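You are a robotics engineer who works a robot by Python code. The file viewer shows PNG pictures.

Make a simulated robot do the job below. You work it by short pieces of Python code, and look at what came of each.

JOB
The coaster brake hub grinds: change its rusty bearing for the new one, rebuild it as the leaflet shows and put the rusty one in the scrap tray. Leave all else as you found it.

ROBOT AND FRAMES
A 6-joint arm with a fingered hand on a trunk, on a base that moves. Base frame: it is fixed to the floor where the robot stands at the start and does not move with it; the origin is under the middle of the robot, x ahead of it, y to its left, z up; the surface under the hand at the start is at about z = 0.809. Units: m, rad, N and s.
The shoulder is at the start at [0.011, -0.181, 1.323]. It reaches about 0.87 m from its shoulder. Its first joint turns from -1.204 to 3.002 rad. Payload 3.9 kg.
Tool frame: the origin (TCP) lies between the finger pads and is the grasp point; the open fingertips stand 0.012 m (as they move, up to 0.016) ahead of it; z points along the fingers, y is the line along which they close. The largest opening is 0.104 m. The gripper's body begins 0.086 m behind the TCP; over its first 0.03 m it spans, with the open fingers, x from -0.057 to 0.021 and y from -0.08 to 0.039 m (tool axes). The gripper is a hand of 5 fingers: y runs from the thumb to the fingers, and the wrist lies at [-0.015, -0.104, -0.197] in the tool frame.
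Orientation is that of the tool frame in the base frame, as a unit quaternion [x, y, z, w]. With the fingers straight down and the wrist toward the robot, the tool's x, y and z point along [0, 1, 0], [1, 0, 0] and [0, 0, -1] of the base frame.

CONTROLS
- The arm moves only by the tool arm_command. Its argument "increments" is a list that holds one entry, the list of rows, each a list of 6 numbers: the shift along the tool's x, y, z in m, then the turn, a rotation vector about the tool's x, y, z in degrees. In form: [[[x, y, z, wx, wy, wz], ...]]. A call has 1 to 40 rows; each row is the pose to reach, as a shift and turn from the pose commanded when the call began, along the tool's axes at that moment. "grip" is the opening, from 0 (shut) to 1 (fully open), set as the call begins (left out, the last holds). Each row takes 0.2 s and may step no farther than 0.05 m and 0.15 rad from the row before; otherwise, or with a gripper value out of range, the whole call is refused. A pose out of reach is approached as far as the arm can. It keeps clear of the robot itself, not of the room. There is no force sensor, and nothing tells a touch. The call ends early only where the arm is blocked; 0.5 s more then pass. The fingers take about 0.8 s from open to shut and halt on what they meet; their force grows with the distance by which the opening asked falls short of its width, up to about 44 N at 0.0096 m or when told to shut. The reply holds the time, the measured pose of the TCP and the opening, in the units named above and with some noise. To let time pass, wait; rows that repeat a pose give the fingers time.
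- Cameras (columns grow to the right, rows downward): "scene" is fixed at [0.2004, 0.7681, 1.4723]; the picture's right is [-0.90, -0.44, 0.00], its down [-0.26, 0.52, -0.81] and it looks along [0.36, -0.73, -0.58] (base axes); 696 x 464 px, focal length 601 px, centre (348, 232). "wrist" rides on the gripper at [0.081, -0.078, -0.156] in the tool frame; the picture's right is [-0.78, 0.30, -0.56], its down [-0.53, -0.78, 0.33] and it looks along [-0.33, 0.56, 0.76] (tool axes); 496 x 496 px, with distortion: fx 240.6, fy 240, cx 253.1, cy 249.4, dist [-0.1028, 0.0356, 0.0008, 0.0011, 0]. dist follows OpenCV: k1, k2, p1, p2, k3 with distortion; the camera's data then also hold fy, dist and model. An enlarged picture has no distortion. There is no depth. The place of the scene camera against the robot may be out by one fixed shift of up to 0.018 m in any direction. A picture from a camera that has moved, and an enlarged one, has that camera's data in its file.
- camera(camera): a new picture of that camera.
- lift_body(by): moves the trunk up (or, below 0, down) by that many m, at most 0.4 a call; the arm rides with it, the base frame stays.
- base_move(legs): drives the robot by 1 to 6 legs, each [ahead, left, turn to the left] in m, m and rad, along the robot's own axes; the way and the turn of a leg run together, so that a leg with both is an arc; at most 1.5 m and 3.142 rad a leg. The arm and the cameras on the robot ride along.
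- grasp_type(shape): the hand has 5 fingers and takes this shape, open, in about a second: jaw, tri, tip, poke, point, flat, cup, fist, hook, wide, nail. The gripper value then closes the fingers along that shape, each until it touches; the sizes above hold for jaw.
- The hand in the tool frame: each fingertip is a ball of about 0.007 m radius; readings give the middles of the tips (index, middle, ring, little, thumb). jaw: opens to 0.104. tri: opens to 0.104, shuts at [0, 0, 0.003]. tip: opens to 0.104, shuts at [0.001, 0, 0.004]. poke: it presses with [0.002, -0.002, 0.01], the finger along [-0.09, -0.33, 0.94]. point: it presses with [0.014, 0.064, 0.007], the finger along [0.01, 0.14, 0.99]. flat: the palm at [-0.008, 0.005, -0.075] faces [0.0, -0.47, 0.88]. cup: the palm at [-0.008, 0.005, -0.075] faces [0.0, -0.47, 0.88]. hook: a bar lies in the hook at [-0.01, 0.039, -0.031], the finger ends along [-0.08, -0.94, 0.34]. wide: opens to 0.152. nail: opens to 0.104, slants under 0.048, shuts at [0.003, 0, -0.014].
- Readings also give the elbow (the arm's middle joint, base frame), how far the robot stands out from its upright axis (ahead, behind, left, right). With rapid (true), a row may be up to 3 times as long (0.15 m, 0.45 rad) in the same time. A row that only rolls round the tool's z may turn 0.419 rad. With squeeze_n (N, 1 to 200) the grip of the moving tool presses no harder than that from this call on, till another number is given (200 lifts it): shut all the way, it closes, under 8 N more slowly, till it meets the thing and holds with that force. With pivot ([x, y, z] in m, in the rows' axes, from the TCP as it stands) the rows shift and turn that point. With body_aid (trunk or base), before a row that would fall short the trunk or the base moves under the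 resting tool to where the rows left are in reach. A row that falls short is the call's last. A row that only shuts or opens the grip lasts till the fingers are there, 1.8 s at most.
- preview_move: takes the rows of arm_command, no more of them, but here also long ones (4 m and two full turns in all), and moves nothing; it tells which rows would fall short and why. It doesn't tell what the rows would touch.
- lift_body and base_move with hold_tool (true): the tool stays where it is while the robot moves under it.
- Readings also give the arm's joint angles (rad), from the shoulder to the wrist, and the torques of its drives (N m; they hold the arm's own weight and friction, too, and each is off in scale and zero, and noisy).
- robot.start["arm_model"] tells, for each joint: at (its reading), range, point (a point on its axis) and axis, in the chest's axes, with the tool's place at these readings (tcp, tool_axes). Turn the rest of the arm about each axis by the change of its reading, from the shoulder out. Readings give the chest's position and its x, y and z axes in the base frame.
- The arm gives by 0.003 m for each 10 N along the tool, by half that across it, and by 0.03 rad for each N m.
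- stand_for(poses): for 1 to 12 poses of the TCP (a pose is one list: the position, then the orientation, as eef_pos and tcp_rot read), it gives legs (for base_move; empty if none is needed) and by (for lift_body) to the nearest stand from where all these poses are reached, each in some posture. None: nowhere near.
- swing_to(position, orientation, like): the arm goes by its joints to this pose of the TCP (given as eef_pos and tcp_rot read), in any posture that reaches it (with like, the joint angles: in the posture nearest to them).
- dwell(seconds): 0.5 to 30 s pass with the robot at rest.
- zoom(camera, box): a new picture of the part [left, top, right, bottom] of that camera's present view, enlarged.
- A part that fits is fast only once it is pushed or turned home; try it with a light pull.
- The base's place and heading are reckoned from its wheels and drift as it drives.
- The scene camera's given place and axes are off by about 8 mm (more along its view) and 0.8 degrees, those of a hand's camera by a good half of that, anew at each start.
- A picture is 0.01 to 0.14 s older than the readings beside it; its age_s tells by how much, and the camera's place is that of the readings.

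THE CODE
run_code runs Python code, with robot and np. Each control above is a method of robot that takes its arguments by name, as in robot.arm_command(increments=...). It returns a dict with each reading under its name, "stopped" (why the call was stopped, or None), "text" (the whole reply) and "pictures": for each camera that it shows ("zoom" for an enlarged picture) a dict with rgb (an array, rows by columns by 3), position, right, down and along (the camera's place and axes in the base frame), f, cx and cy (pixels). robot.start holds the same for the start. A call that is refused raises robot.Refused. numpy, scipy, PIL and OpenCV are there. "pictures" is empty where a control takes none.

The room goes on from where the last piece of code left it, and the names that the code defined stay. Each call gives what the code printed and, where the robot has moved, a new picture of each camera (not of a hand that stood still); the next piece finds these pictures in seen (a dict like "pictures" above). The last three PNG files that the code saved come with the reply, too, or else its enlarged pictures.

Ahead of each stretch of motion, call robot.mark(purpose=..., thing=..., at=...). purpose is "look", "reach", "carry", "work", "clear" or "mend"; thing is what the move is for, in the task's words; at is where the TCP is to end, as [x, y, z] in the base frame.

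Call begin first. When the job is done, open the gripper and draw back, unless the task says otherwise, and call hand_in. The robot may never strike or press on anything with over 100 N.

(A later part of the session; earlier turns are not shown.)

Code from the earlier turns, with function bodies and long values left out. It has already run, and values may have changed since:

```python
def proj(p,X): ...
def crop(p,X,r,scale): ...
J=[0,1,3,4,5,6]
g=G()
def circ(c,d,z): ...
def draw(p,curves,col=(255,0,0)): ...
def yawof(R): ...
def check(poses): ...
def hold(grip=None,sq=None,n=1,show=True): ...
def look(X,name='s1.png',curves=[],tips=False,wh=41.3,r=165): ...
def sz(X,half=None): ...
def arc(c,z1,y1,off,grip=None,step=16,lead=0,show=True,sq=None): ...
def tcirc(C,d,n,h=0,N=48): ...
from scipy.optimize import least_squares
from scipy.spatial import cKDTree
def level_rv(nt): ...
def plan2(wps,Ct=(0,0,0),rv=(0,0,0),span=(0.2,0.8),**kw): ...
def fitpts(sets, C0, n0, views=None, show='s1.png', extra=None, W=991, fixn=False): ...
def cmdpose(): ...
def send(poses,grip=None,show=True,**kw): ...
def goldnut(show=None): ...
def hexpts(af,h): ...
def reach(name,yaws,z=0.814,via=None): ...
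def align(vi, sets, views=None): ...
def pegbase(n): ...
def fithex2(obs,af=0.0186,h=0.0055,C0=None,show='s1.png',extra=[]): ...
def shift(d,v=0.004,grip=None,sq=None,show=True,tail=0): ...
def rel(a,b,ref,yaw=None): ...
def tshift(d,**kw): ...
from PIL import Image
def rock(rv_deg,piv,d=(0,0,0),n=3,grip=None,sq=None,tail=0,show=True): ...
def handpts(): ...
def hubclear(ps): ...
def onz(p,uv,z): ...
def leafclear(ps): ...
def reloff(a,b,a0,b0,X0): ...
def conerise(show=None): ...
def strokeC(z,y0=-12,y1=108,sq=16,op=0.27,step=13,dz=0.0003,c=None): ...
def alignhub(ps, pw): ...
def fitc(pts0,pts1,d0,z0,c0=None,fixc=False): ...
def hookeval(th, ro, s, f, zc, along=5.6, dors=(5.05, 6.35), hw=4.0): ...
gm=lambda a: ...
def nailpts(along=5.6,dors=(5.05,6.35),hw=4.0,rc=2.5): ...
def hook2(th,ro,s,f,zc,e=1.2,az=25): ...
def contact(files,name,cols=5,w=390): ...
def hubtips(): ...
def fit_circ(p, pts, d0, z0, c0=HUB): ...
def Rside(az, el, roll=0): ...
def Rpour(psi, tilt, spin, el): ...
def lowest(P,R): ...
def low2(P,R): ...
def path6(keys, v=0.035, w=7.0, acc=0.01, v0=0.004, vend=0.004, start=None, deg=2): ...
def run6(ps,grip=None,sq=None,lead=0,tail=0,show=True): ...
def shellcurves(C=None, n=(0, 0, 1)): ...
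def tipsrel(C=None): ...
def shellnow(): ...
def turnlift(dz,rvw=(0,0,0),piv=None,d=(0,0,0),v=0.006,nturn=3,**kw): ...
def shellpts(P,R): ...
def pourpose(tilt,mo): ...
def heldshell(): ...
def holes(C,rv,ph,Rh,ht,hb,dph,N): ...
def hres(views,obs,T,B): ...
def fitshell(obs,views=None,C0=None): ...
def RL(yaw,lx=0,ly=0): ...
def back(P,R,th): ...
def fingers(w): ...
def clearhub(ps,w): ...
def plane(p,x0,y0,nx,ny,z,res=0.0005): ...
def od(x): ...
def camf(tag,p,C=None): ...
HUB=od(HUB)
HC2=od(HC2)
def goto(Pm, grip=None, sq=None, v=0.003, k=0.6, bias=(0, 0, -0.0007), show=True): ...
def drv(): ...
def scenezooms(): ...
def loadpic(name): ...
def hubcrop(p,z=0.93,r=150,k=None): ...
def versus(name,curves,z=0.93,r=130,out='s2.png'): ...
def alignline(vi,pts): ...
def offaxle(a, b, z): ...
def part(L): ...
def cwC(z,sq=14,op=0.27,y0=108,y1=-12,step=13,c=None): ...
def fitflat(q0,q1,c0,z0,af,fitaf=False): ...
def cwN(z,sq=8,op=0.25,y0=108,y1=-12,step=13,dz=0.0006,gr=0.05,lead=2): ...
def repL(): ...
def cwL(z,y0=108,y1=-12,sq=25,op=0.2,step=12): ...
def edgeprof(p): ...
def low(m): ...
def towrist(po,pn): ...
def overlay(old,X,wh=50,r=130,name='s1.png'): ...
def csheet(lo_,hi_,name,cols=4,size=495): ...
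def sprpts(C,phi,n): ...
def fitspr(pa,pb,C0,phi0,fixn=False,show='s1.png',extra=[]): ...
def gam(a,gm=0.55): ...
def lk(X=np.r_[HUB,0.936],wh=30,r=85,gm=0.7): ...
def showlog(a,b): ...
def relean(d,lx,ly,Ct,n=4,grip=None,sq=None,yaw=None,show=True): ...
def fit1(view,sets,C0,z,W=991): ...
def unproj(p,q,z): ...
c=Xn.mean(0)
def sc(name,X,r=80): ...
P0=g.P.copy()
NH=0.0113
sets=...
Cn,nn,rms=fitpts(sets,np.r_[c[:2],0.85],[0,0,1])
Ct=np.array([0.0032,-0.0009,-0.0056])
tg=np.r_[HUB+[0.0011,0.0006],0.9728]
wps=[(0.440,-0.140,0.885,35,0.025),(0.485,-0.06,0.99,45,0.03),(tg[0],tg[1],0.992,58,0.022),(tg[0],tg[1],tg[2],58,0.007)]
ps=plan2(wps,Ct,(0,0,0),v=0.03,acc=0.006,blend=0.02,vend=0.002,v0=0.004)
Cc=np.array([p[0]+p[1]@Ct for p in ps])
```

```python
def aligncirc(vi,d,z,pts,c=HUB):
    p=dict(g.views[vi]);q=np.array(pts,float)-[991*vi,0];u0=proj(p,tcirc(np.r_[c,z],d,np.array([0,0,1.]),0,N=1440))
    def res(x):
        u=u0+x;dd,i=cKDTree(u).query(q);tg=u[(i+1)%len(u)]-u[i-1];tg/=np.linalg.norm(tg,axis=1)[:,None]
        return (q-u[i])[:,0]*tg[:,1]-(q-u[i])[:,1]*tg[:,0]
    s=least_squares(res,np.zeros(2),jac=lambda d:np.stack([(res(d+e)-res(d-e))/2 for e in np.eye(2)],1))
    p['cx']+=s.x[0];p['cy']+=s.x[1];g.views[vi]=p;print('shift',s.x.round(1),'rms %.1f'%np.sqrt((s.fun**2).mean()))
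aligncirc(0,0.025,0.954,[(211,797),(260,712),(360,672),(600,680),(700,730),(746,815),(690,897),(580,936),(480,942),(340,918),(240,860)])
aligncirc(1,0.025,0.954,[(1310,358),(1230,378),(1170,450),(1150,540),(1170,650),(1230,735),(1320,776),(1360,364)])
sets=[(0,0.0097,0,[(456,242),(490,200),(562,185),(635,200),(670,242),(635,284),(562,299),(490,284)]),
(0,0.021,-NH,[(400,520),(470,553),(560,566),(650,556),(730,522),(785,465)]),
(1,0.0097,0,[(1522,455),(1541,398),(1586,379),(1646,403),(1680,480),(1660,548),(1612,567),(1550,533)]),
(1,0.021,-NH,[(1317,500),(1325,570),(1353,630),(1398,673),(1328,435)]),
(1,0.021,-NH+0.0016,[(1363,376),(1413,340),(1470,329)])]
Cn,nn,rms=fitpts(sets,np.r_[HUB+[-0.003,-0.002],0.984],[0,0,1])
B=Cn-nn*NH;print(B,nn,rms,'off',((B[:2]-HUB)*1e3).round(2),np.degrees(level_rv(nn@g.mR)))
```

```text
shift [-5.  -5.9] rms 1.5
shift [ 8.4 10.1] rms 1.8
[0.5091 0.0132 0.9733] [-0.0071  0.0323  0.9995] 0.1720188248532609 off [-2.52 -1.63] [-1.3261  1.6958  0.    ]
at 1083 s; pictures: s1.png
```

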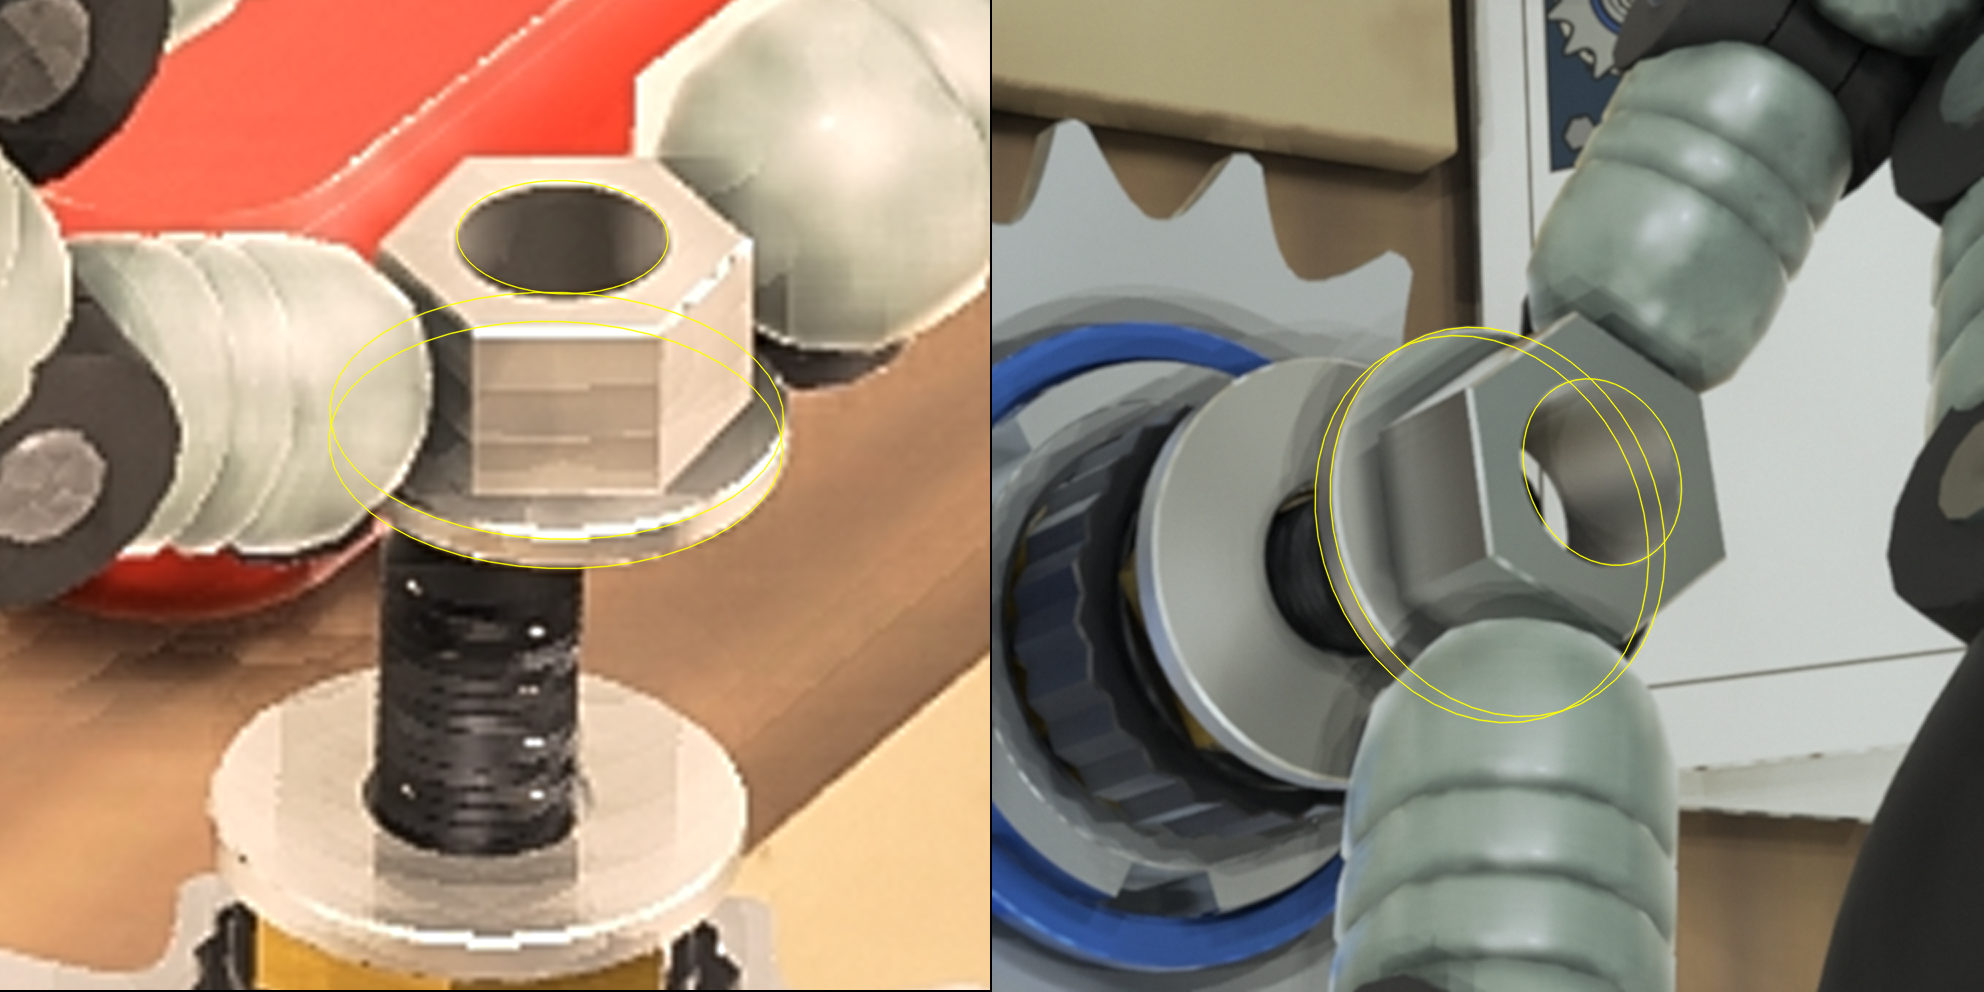

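```python
relean([0.0017,0.0008,-0.0020],-1.2,1.4,Ct,n=4)
look(np.r_[HUB,0.971],'s1.png',wh=35,r=85)
```

```text
t 1084.2  pos [0.5143 0.0144 0.9643] yaw 58.2 err [-3.2 -1.  -0.9] [0.03 0.32 0.25] w 0.0131 tq [7.96, 8.37, 5.96, -0.19, 0.91, -0.15] tips [[3.0, 14.4, -12.3], [-8.1, -3.0, -58.6], [3.4, -15.6, -14.6]]
at 1084 s; pictures: scene, wrist, s1.png
```

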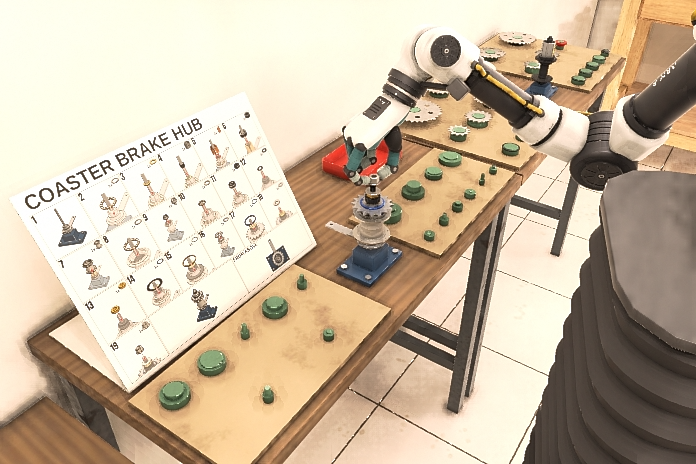

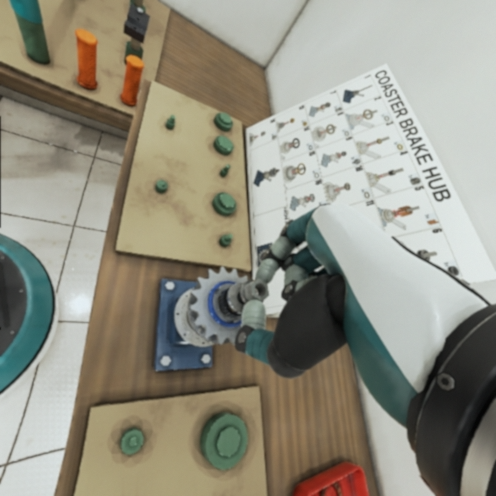

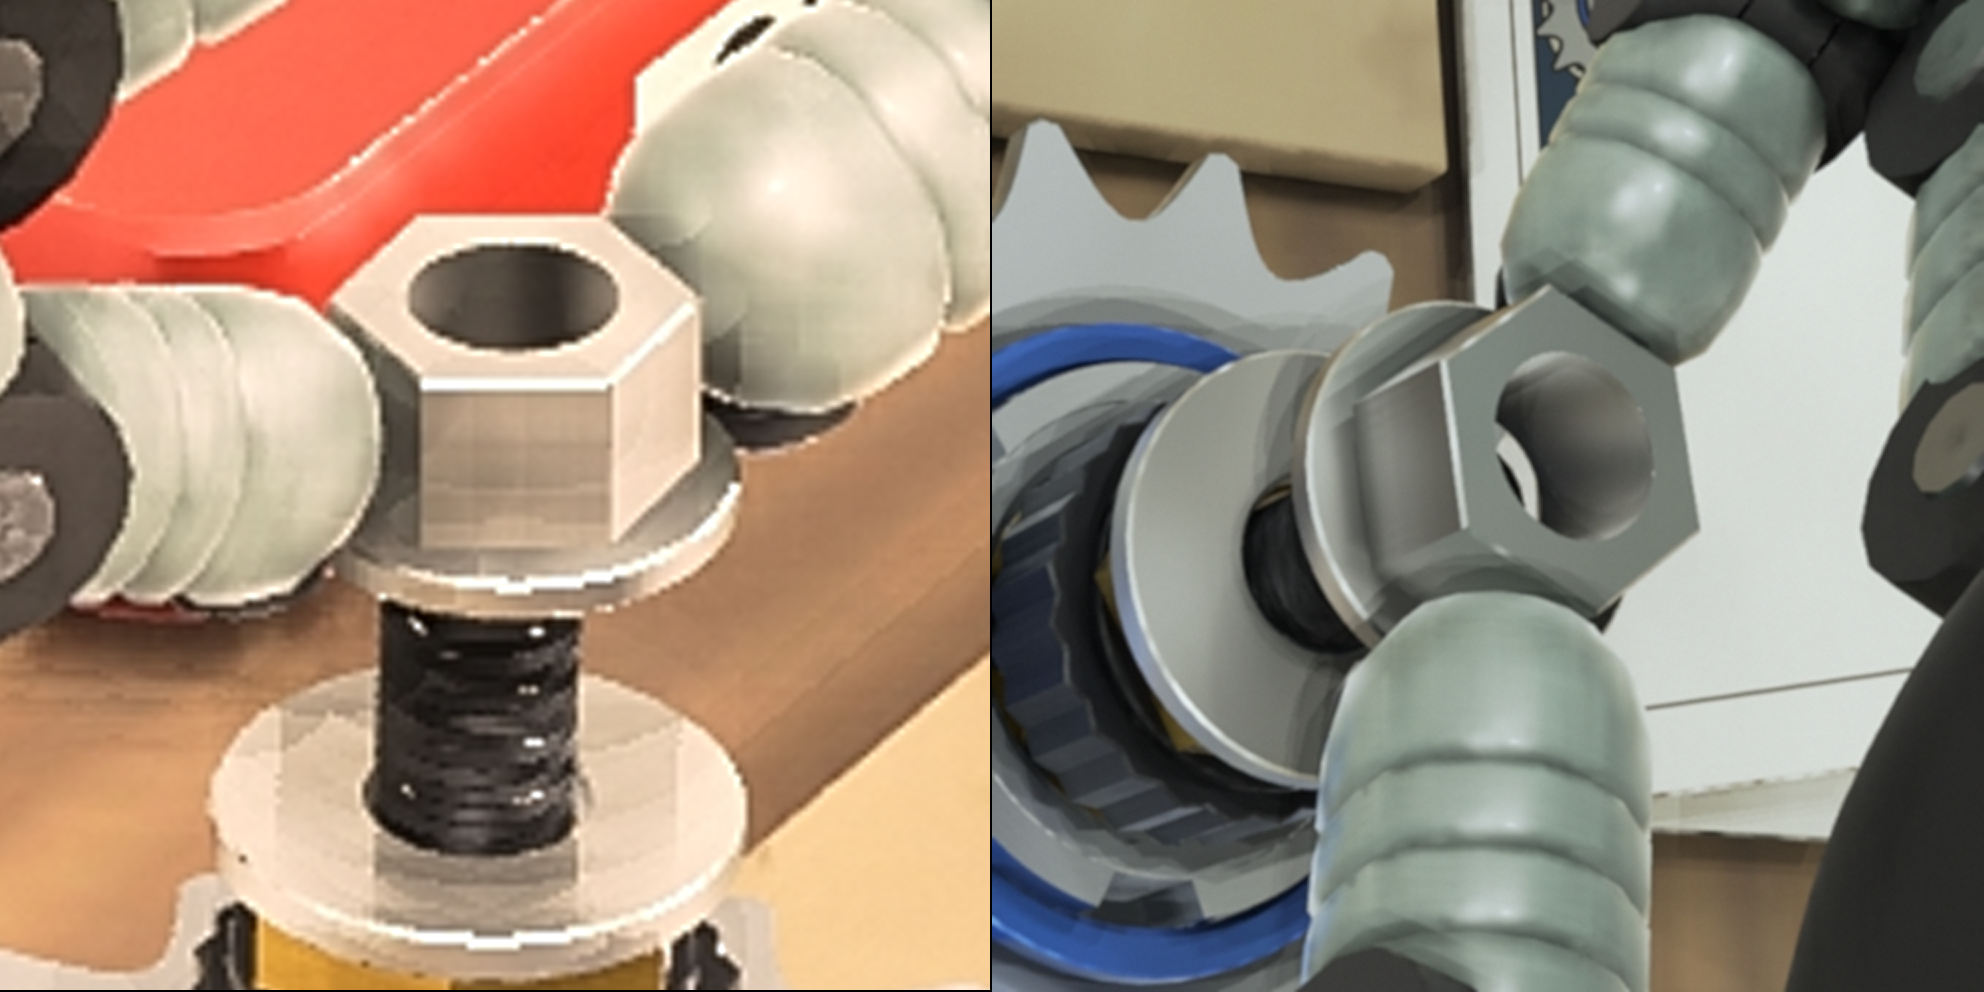

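```python
aligncirc(0,0.025,0.954,[(211,797),(260,712),(360,672),(600,680),(700,730),(746,815),(690,897),(580,936),(480,942),(340,918),(240,860)])
aligncirc(1,0.025,0.954,[(1290,352),(1205,375),(1146,446),(1125,540),(1146,648),(1206,732),(1296,775)])
sets=[(0,0.0097,0,[(408,297),(442,257),(514,242),(587,257),(621,297),(587,338),(514,353),(442,338)]),
(0,0.021,-NH,[(345,570),(420,603),(510,615),(600,605),(680,573),(735,517)]),
(1,0.0097,0,[(1496,427),(1515,370),(1560,351),(1620,375),(1654,452),(1634,520),(1586,539),(1524,505)]),
(1,0.021,-NH,[(1291,472),(1299,542),(1327,602),(1372,645),(1302,407)]),
(1,0.021,-NH+0.0016,[(1337,348),(1387,312),(1444,301)])]
Cn,nn,rms=fitpts(sets,np.r_[HUB,0.982],[0,0,1])
B=Cn-nn*NH;print(B,nn,rms,'off',((B[:2]-HUB)*1e3).round(2),np.degrees(level_rv(nn@g.mR)))
```

```text
shift [-5.  -5.9] rms 1.5
shift [-8.9  0.3] rms 2.0
[0.5108 0.0147 0.9705] [0.0013 0.0027 1.    ] 0.20738441640755081 off [-0.86 -0.12] [-1.2272  1.7032  0.    ]
at 1084 s; pictures: s1.png
```

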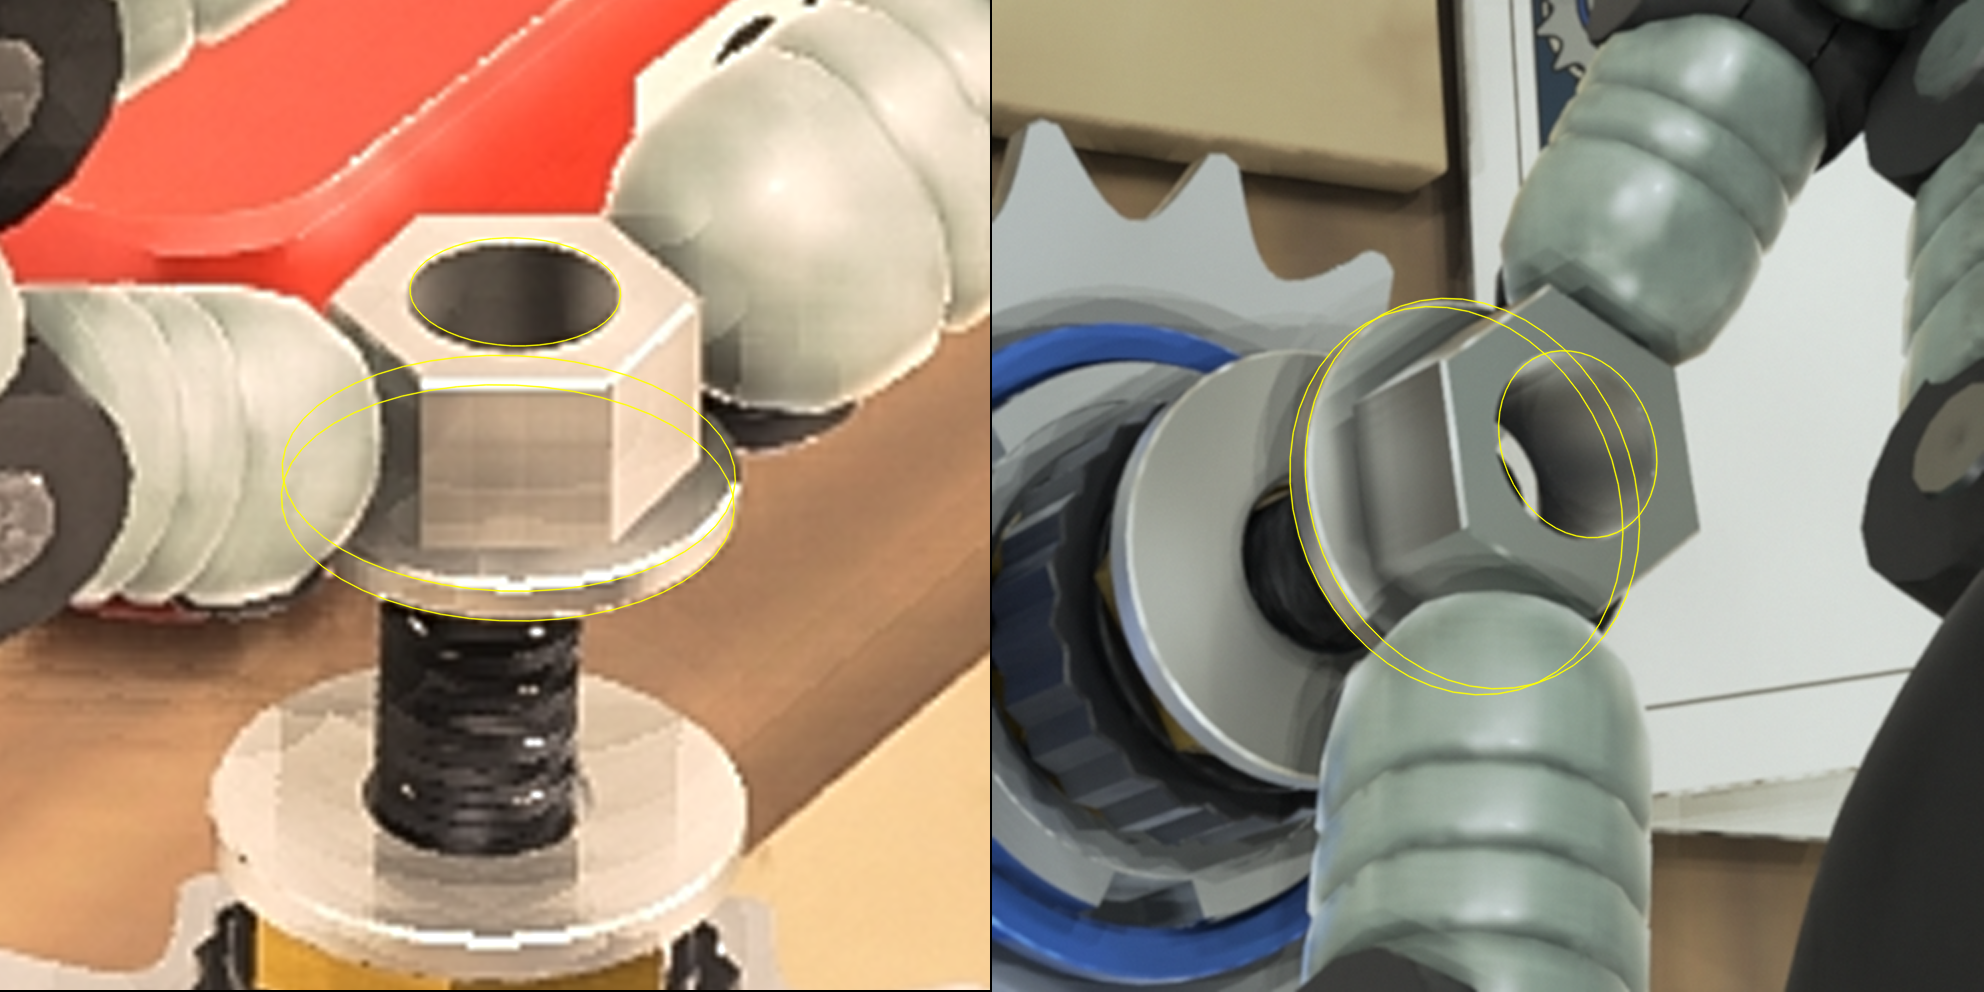

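```python
P0=g.P.copy()
send([(P0+np.array(d)*1e-3,g.R) for d in [(0.5,0,0),(0.8,0,-0.3),(0.8,0,-1.0),(0.8,0,-1.9),(0.7,0,-2.9),(0.6,0,-3.8),(0.6,0,-4.2)]])
look(np.r_[HUB,0.968],'s1.png',wh=35,r=85)
```

```text
t 1085.7  pos [0.5167 0.0159 0.9603] yaw 58.3 err [-1.4  0.5 -0.6] [0.07 0.31 0.3 ] w 0.0131 tq [8.18, 7.83, 6.32, 0.12, 0.94, -0.04] tips [[3.0, 14.4, -12.3], [-8.1, -3.0, -58.6], [3.4, -15.6, -14.6]]
at 1086 s; pictures: scene, wrist, s1.png
```

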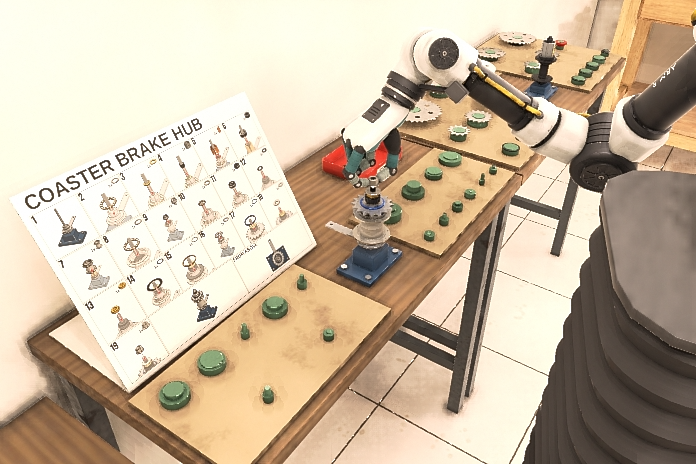

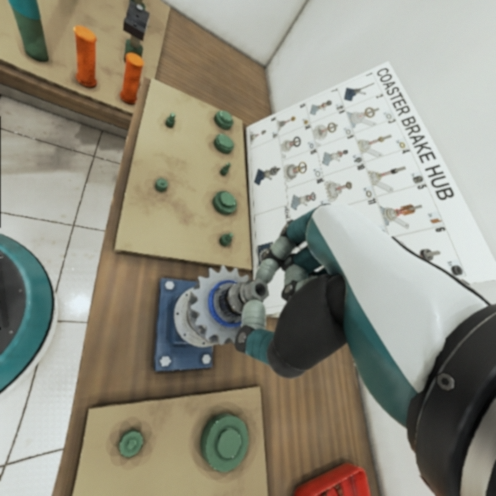

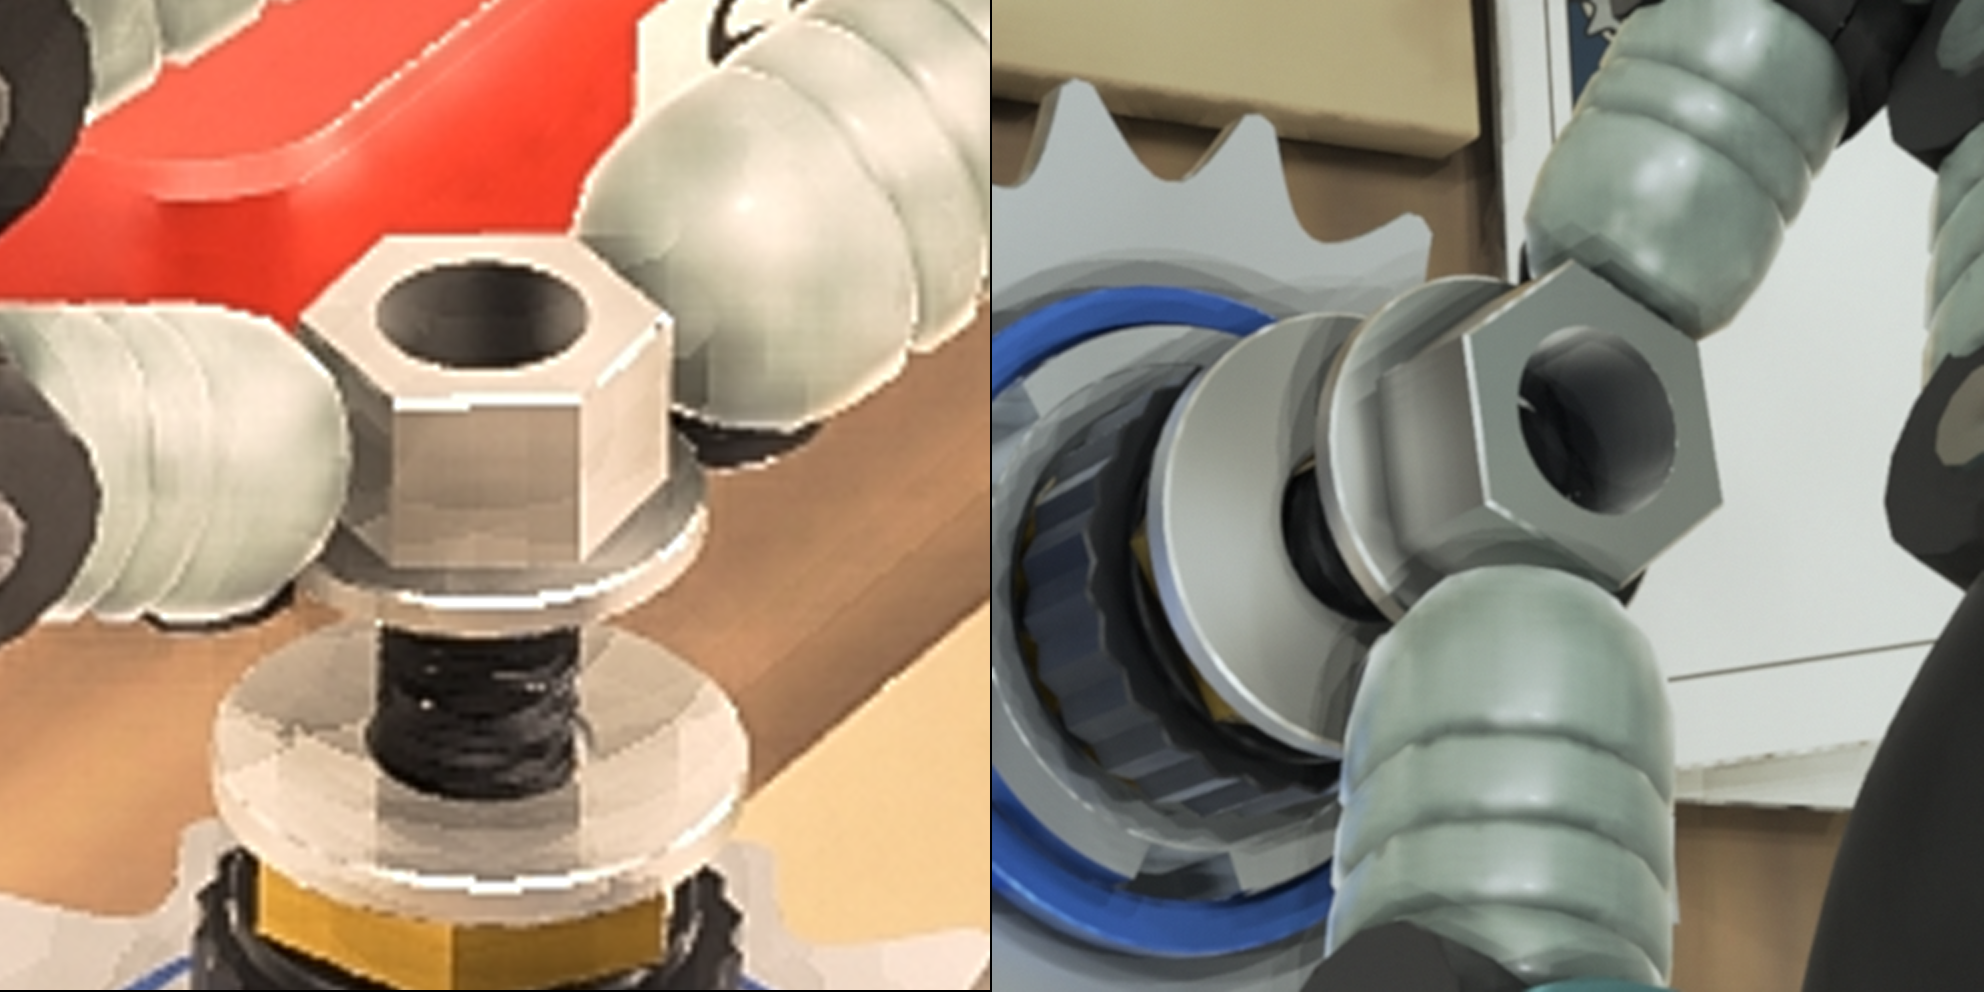

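```python
shift([-0.0002,-0.0002,-0.0092],v=0.002)
print(g.P,(g.P+g.R@Ct))
look(np.r_[HUB,0.962],'s1.png',wh=35,r=85,curves=[circ(HUB,0.021,0.9582),circ(HUB,0.0097,0.9695)])
```

```text
t 1087.0  pos [0.5166 0.0163 0.9535] yaw 58.3 err [-1.3  1.1  1.8] [0.16 0.12 0.31] w 0.0133 tq [6.28, 8.34, 5.58, 0.05, 0.25, -0.01] tips [[3.0, 14.4, -12.3], [-8.1, -3.0, -58.6], [3.4, -15.6, -14.6]]
[0.518  0.0152 0.9517] [0.5148 0.016  0.9574]
at 1087 s; pictures: scene, wrist, s1.png
```

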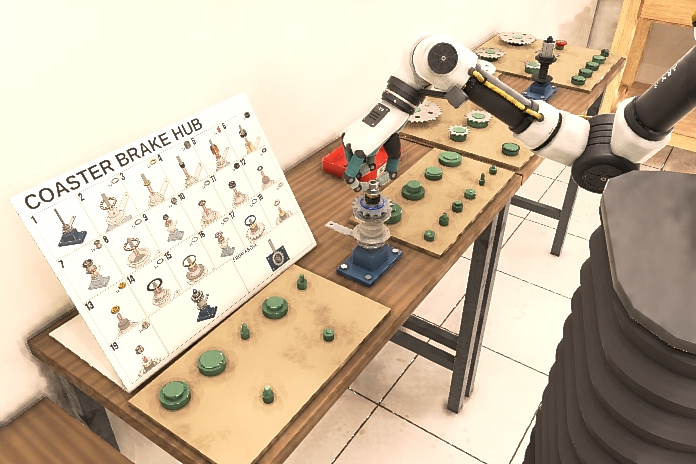

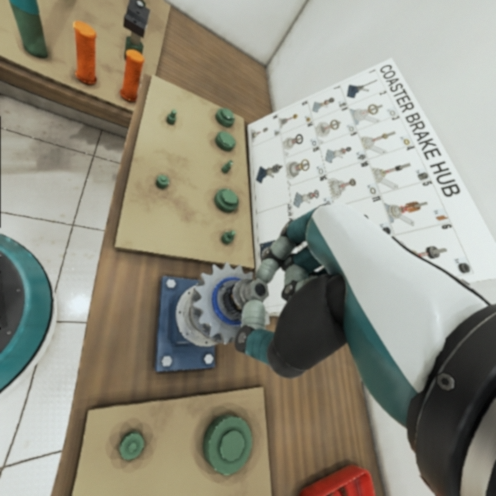

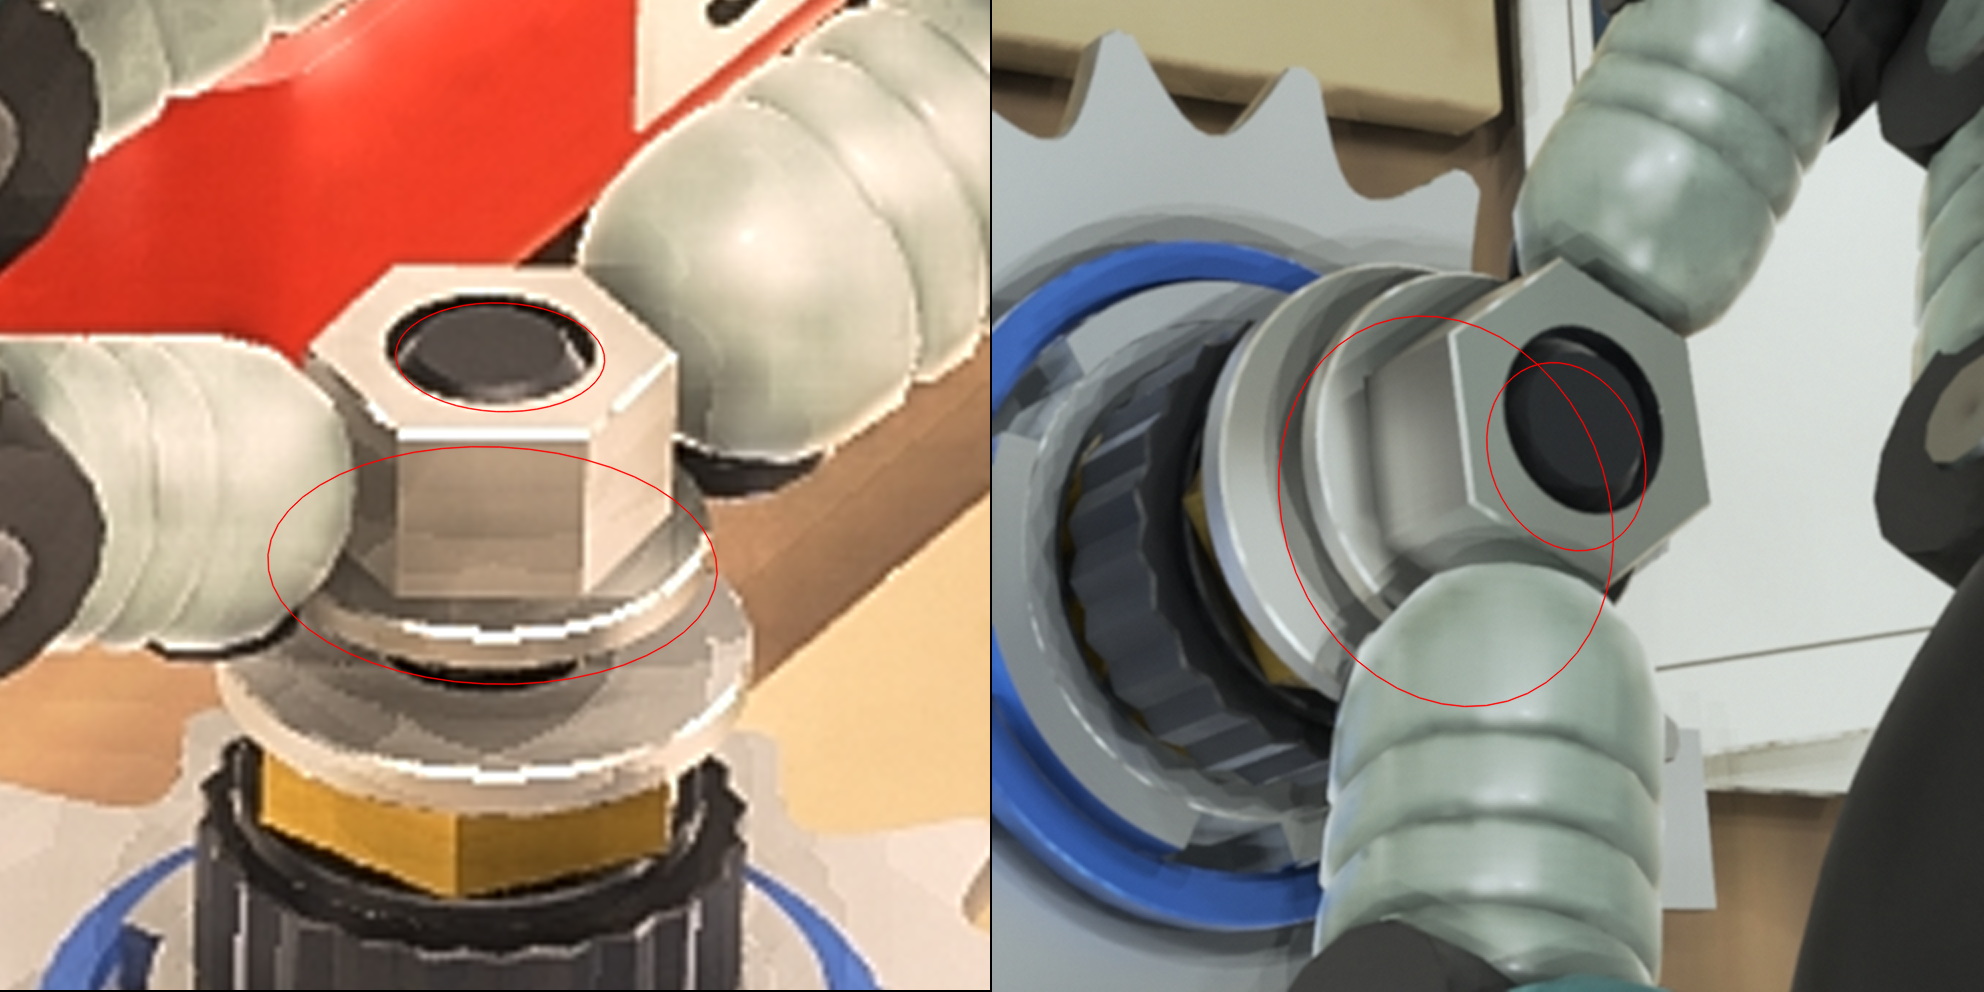

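```python
robot.mark(purpose='work',thing='flanged nut 19',at=[round(float(x),4) for x in np.r_[HUB,0.949]])
NO2=np.array([0.003,-0.0007])
NS=[]
def nshot():
    X=np.r_[HUB,0.961];p=crop(camf('S',sz(X)),X,62,4);NS.append(p);return p
def nsheet(k=8,name='s2.png'):
    ims=[draw(p,[circ(HUB,0.021,0.954)]) for p in NS[-k:]];ims=[i['rgb'] if isinstance(i,dict) else np.array(i) for i in ims]
    h=min(i.shape[0] for i in ims);w=min(i.shape[1] for i in ims);ims=[i[:h,:w] for i in ims]
    while len(ims)%4 and len(ims)>4:ims.append(np.zeros_like(ims[0]))
    Image.fromarray(np.vstack([np.hstack(ims[i:i+4]) for i in range(0,len(ims),4)])).save(name)
nshot()
arc(HC2+[0.0003,0.0003],0.9513,-12,NO2,step=10)
nshot();nsheet()
look(np.r_[HUB,0.962],'s1.png',wh=35,r=85)
```

```text
t 1089.2  pos [0.5115 0.0115 0.9523] yaw -11.8 err [-2.   0.1  1. ] [0.38 0.16 0.21] w 0.0139 tq [6.04, 0.89, 5.68, -1.12, 0.58, -0.08] tips [[3.0, 14.4, -12.3], [-8.1, -3.0, -58.6], [3.4, -15.6, -14.6]]
at 1089 s; pictures: scene, wrist, s2.png, s1.png
```

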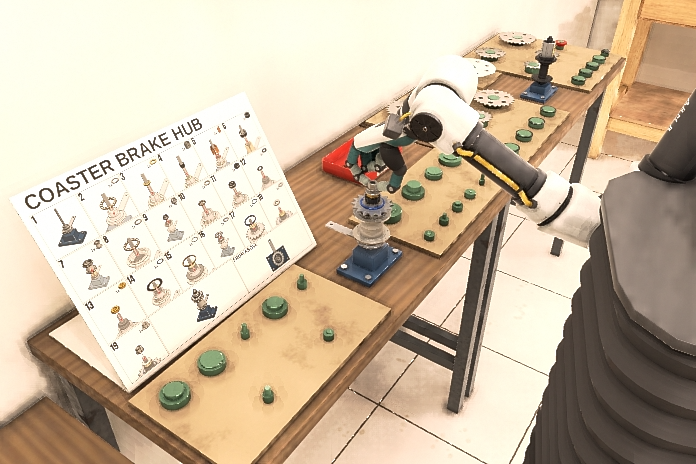

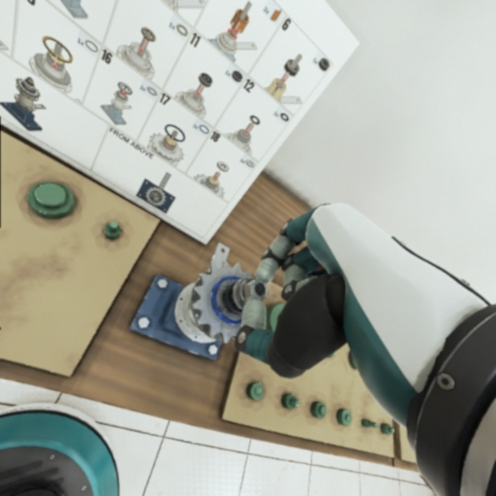

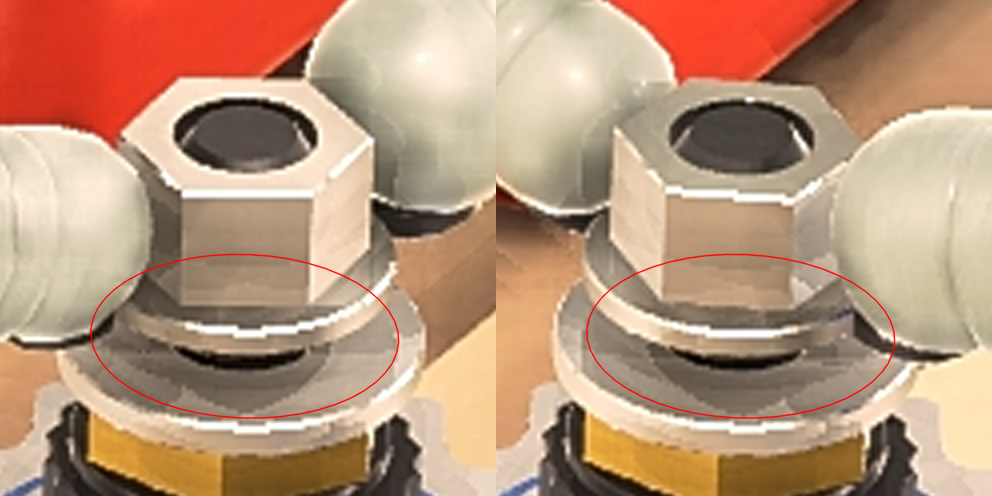

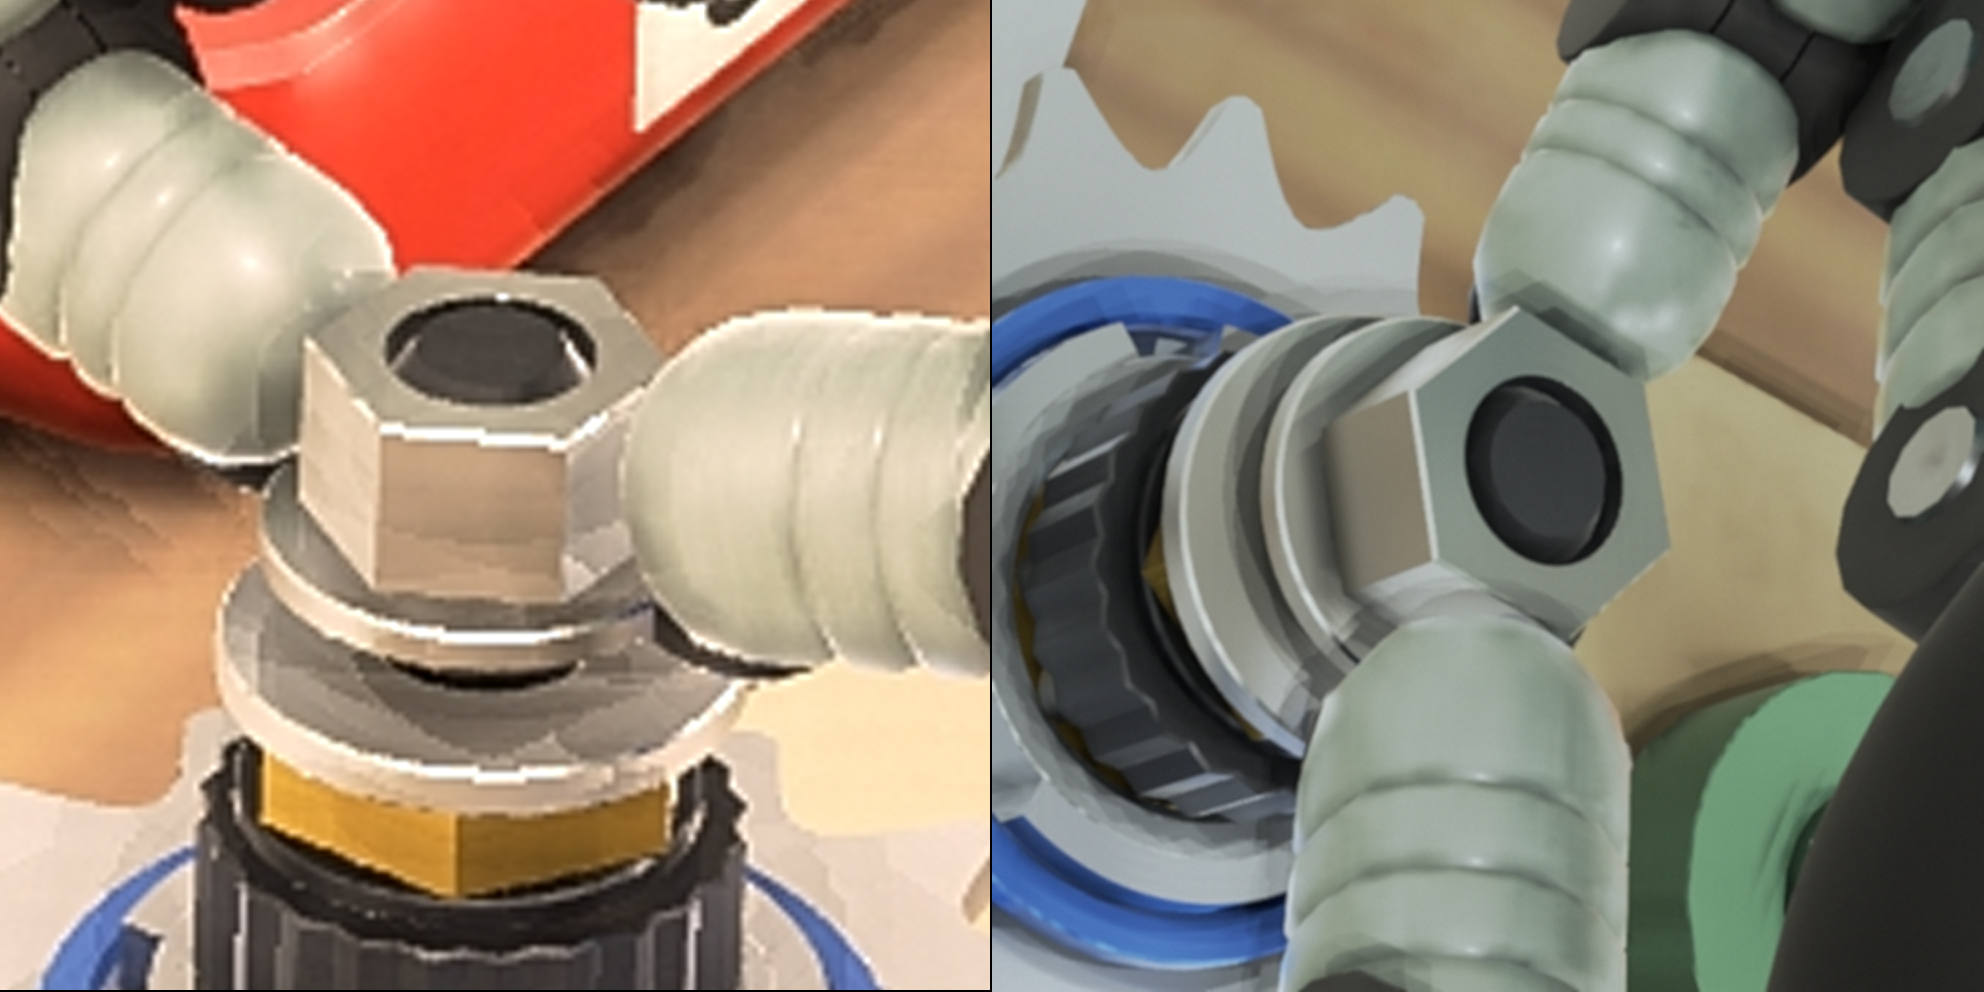

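```python
g.nk=0
def nstroke(z,sq=10,op=0.215,y0=108,y1=-12,step=14,drop=0.0018):
    arc(HC2+[0.0017,0.0003],z,y0,NO2,grip=op,lead=2,step=21,show=False)
    hold(0,sq,show=False);w0=g.r['gripper_width'];z0=g.mP[2];t0=(np.array(g.r['fingertips'])[[0,4]]*1e3).round(1).tolist()
    arc(HC2+[0.0003,0.0003],z-drop,y1,NO2,step=step,show=False);g.nk+=1
    print(g.nk,'t',g.r['time_s'],'w',w0,g.r['gripper_width'],'z %.4f %.4f'%(z0,g.mP[2]),'yaw %.1f'%yawof(g.mR),'err',((g.mP-g.P)*1e3).round(1),'tq',[g.r['joint torques'][i] for i in J],t0,(np.array(g.r['fingertips'])[[0,4]]*1e3).round(1).tolist())
    nshot()
nstroke(0.9543);nstroke(0.9540)
nsheet(4)
look(np.r_[HUB,0.962],'s1.png',wh=35,r=85)
```

```text
1 t 1096.6 w 0.0134 0.0127 z 0.9528 0.9531 yaw -11.7 err [-1.  -0.7  0.6] tq [6.35, -0.87, 6.44, -0.65, 0.13, -0.06] [[3.7, 15.0, -13.1], [2.8, -13.0, -15.8]] [[3.5, 13.9, -13.0], [3.5, -13.8, -15.6]]
2 t 1104.2 w 0.0179 0.0128 z 0.9513 0.9540 yaw -12.2 err [-4.7 -2.4  1.8] tq [8.25, -1.31, 6.46, 0.02, 2.14, 0.15] [[3.2, 16.8, -13.5], [2.3, -14.9, -15.7]] [[3.2, 12.1, -15.2], [0.5, -11.3, -14.5]]
at 1104 s; pictures: scene, wrist, s2.png, s1.png
```

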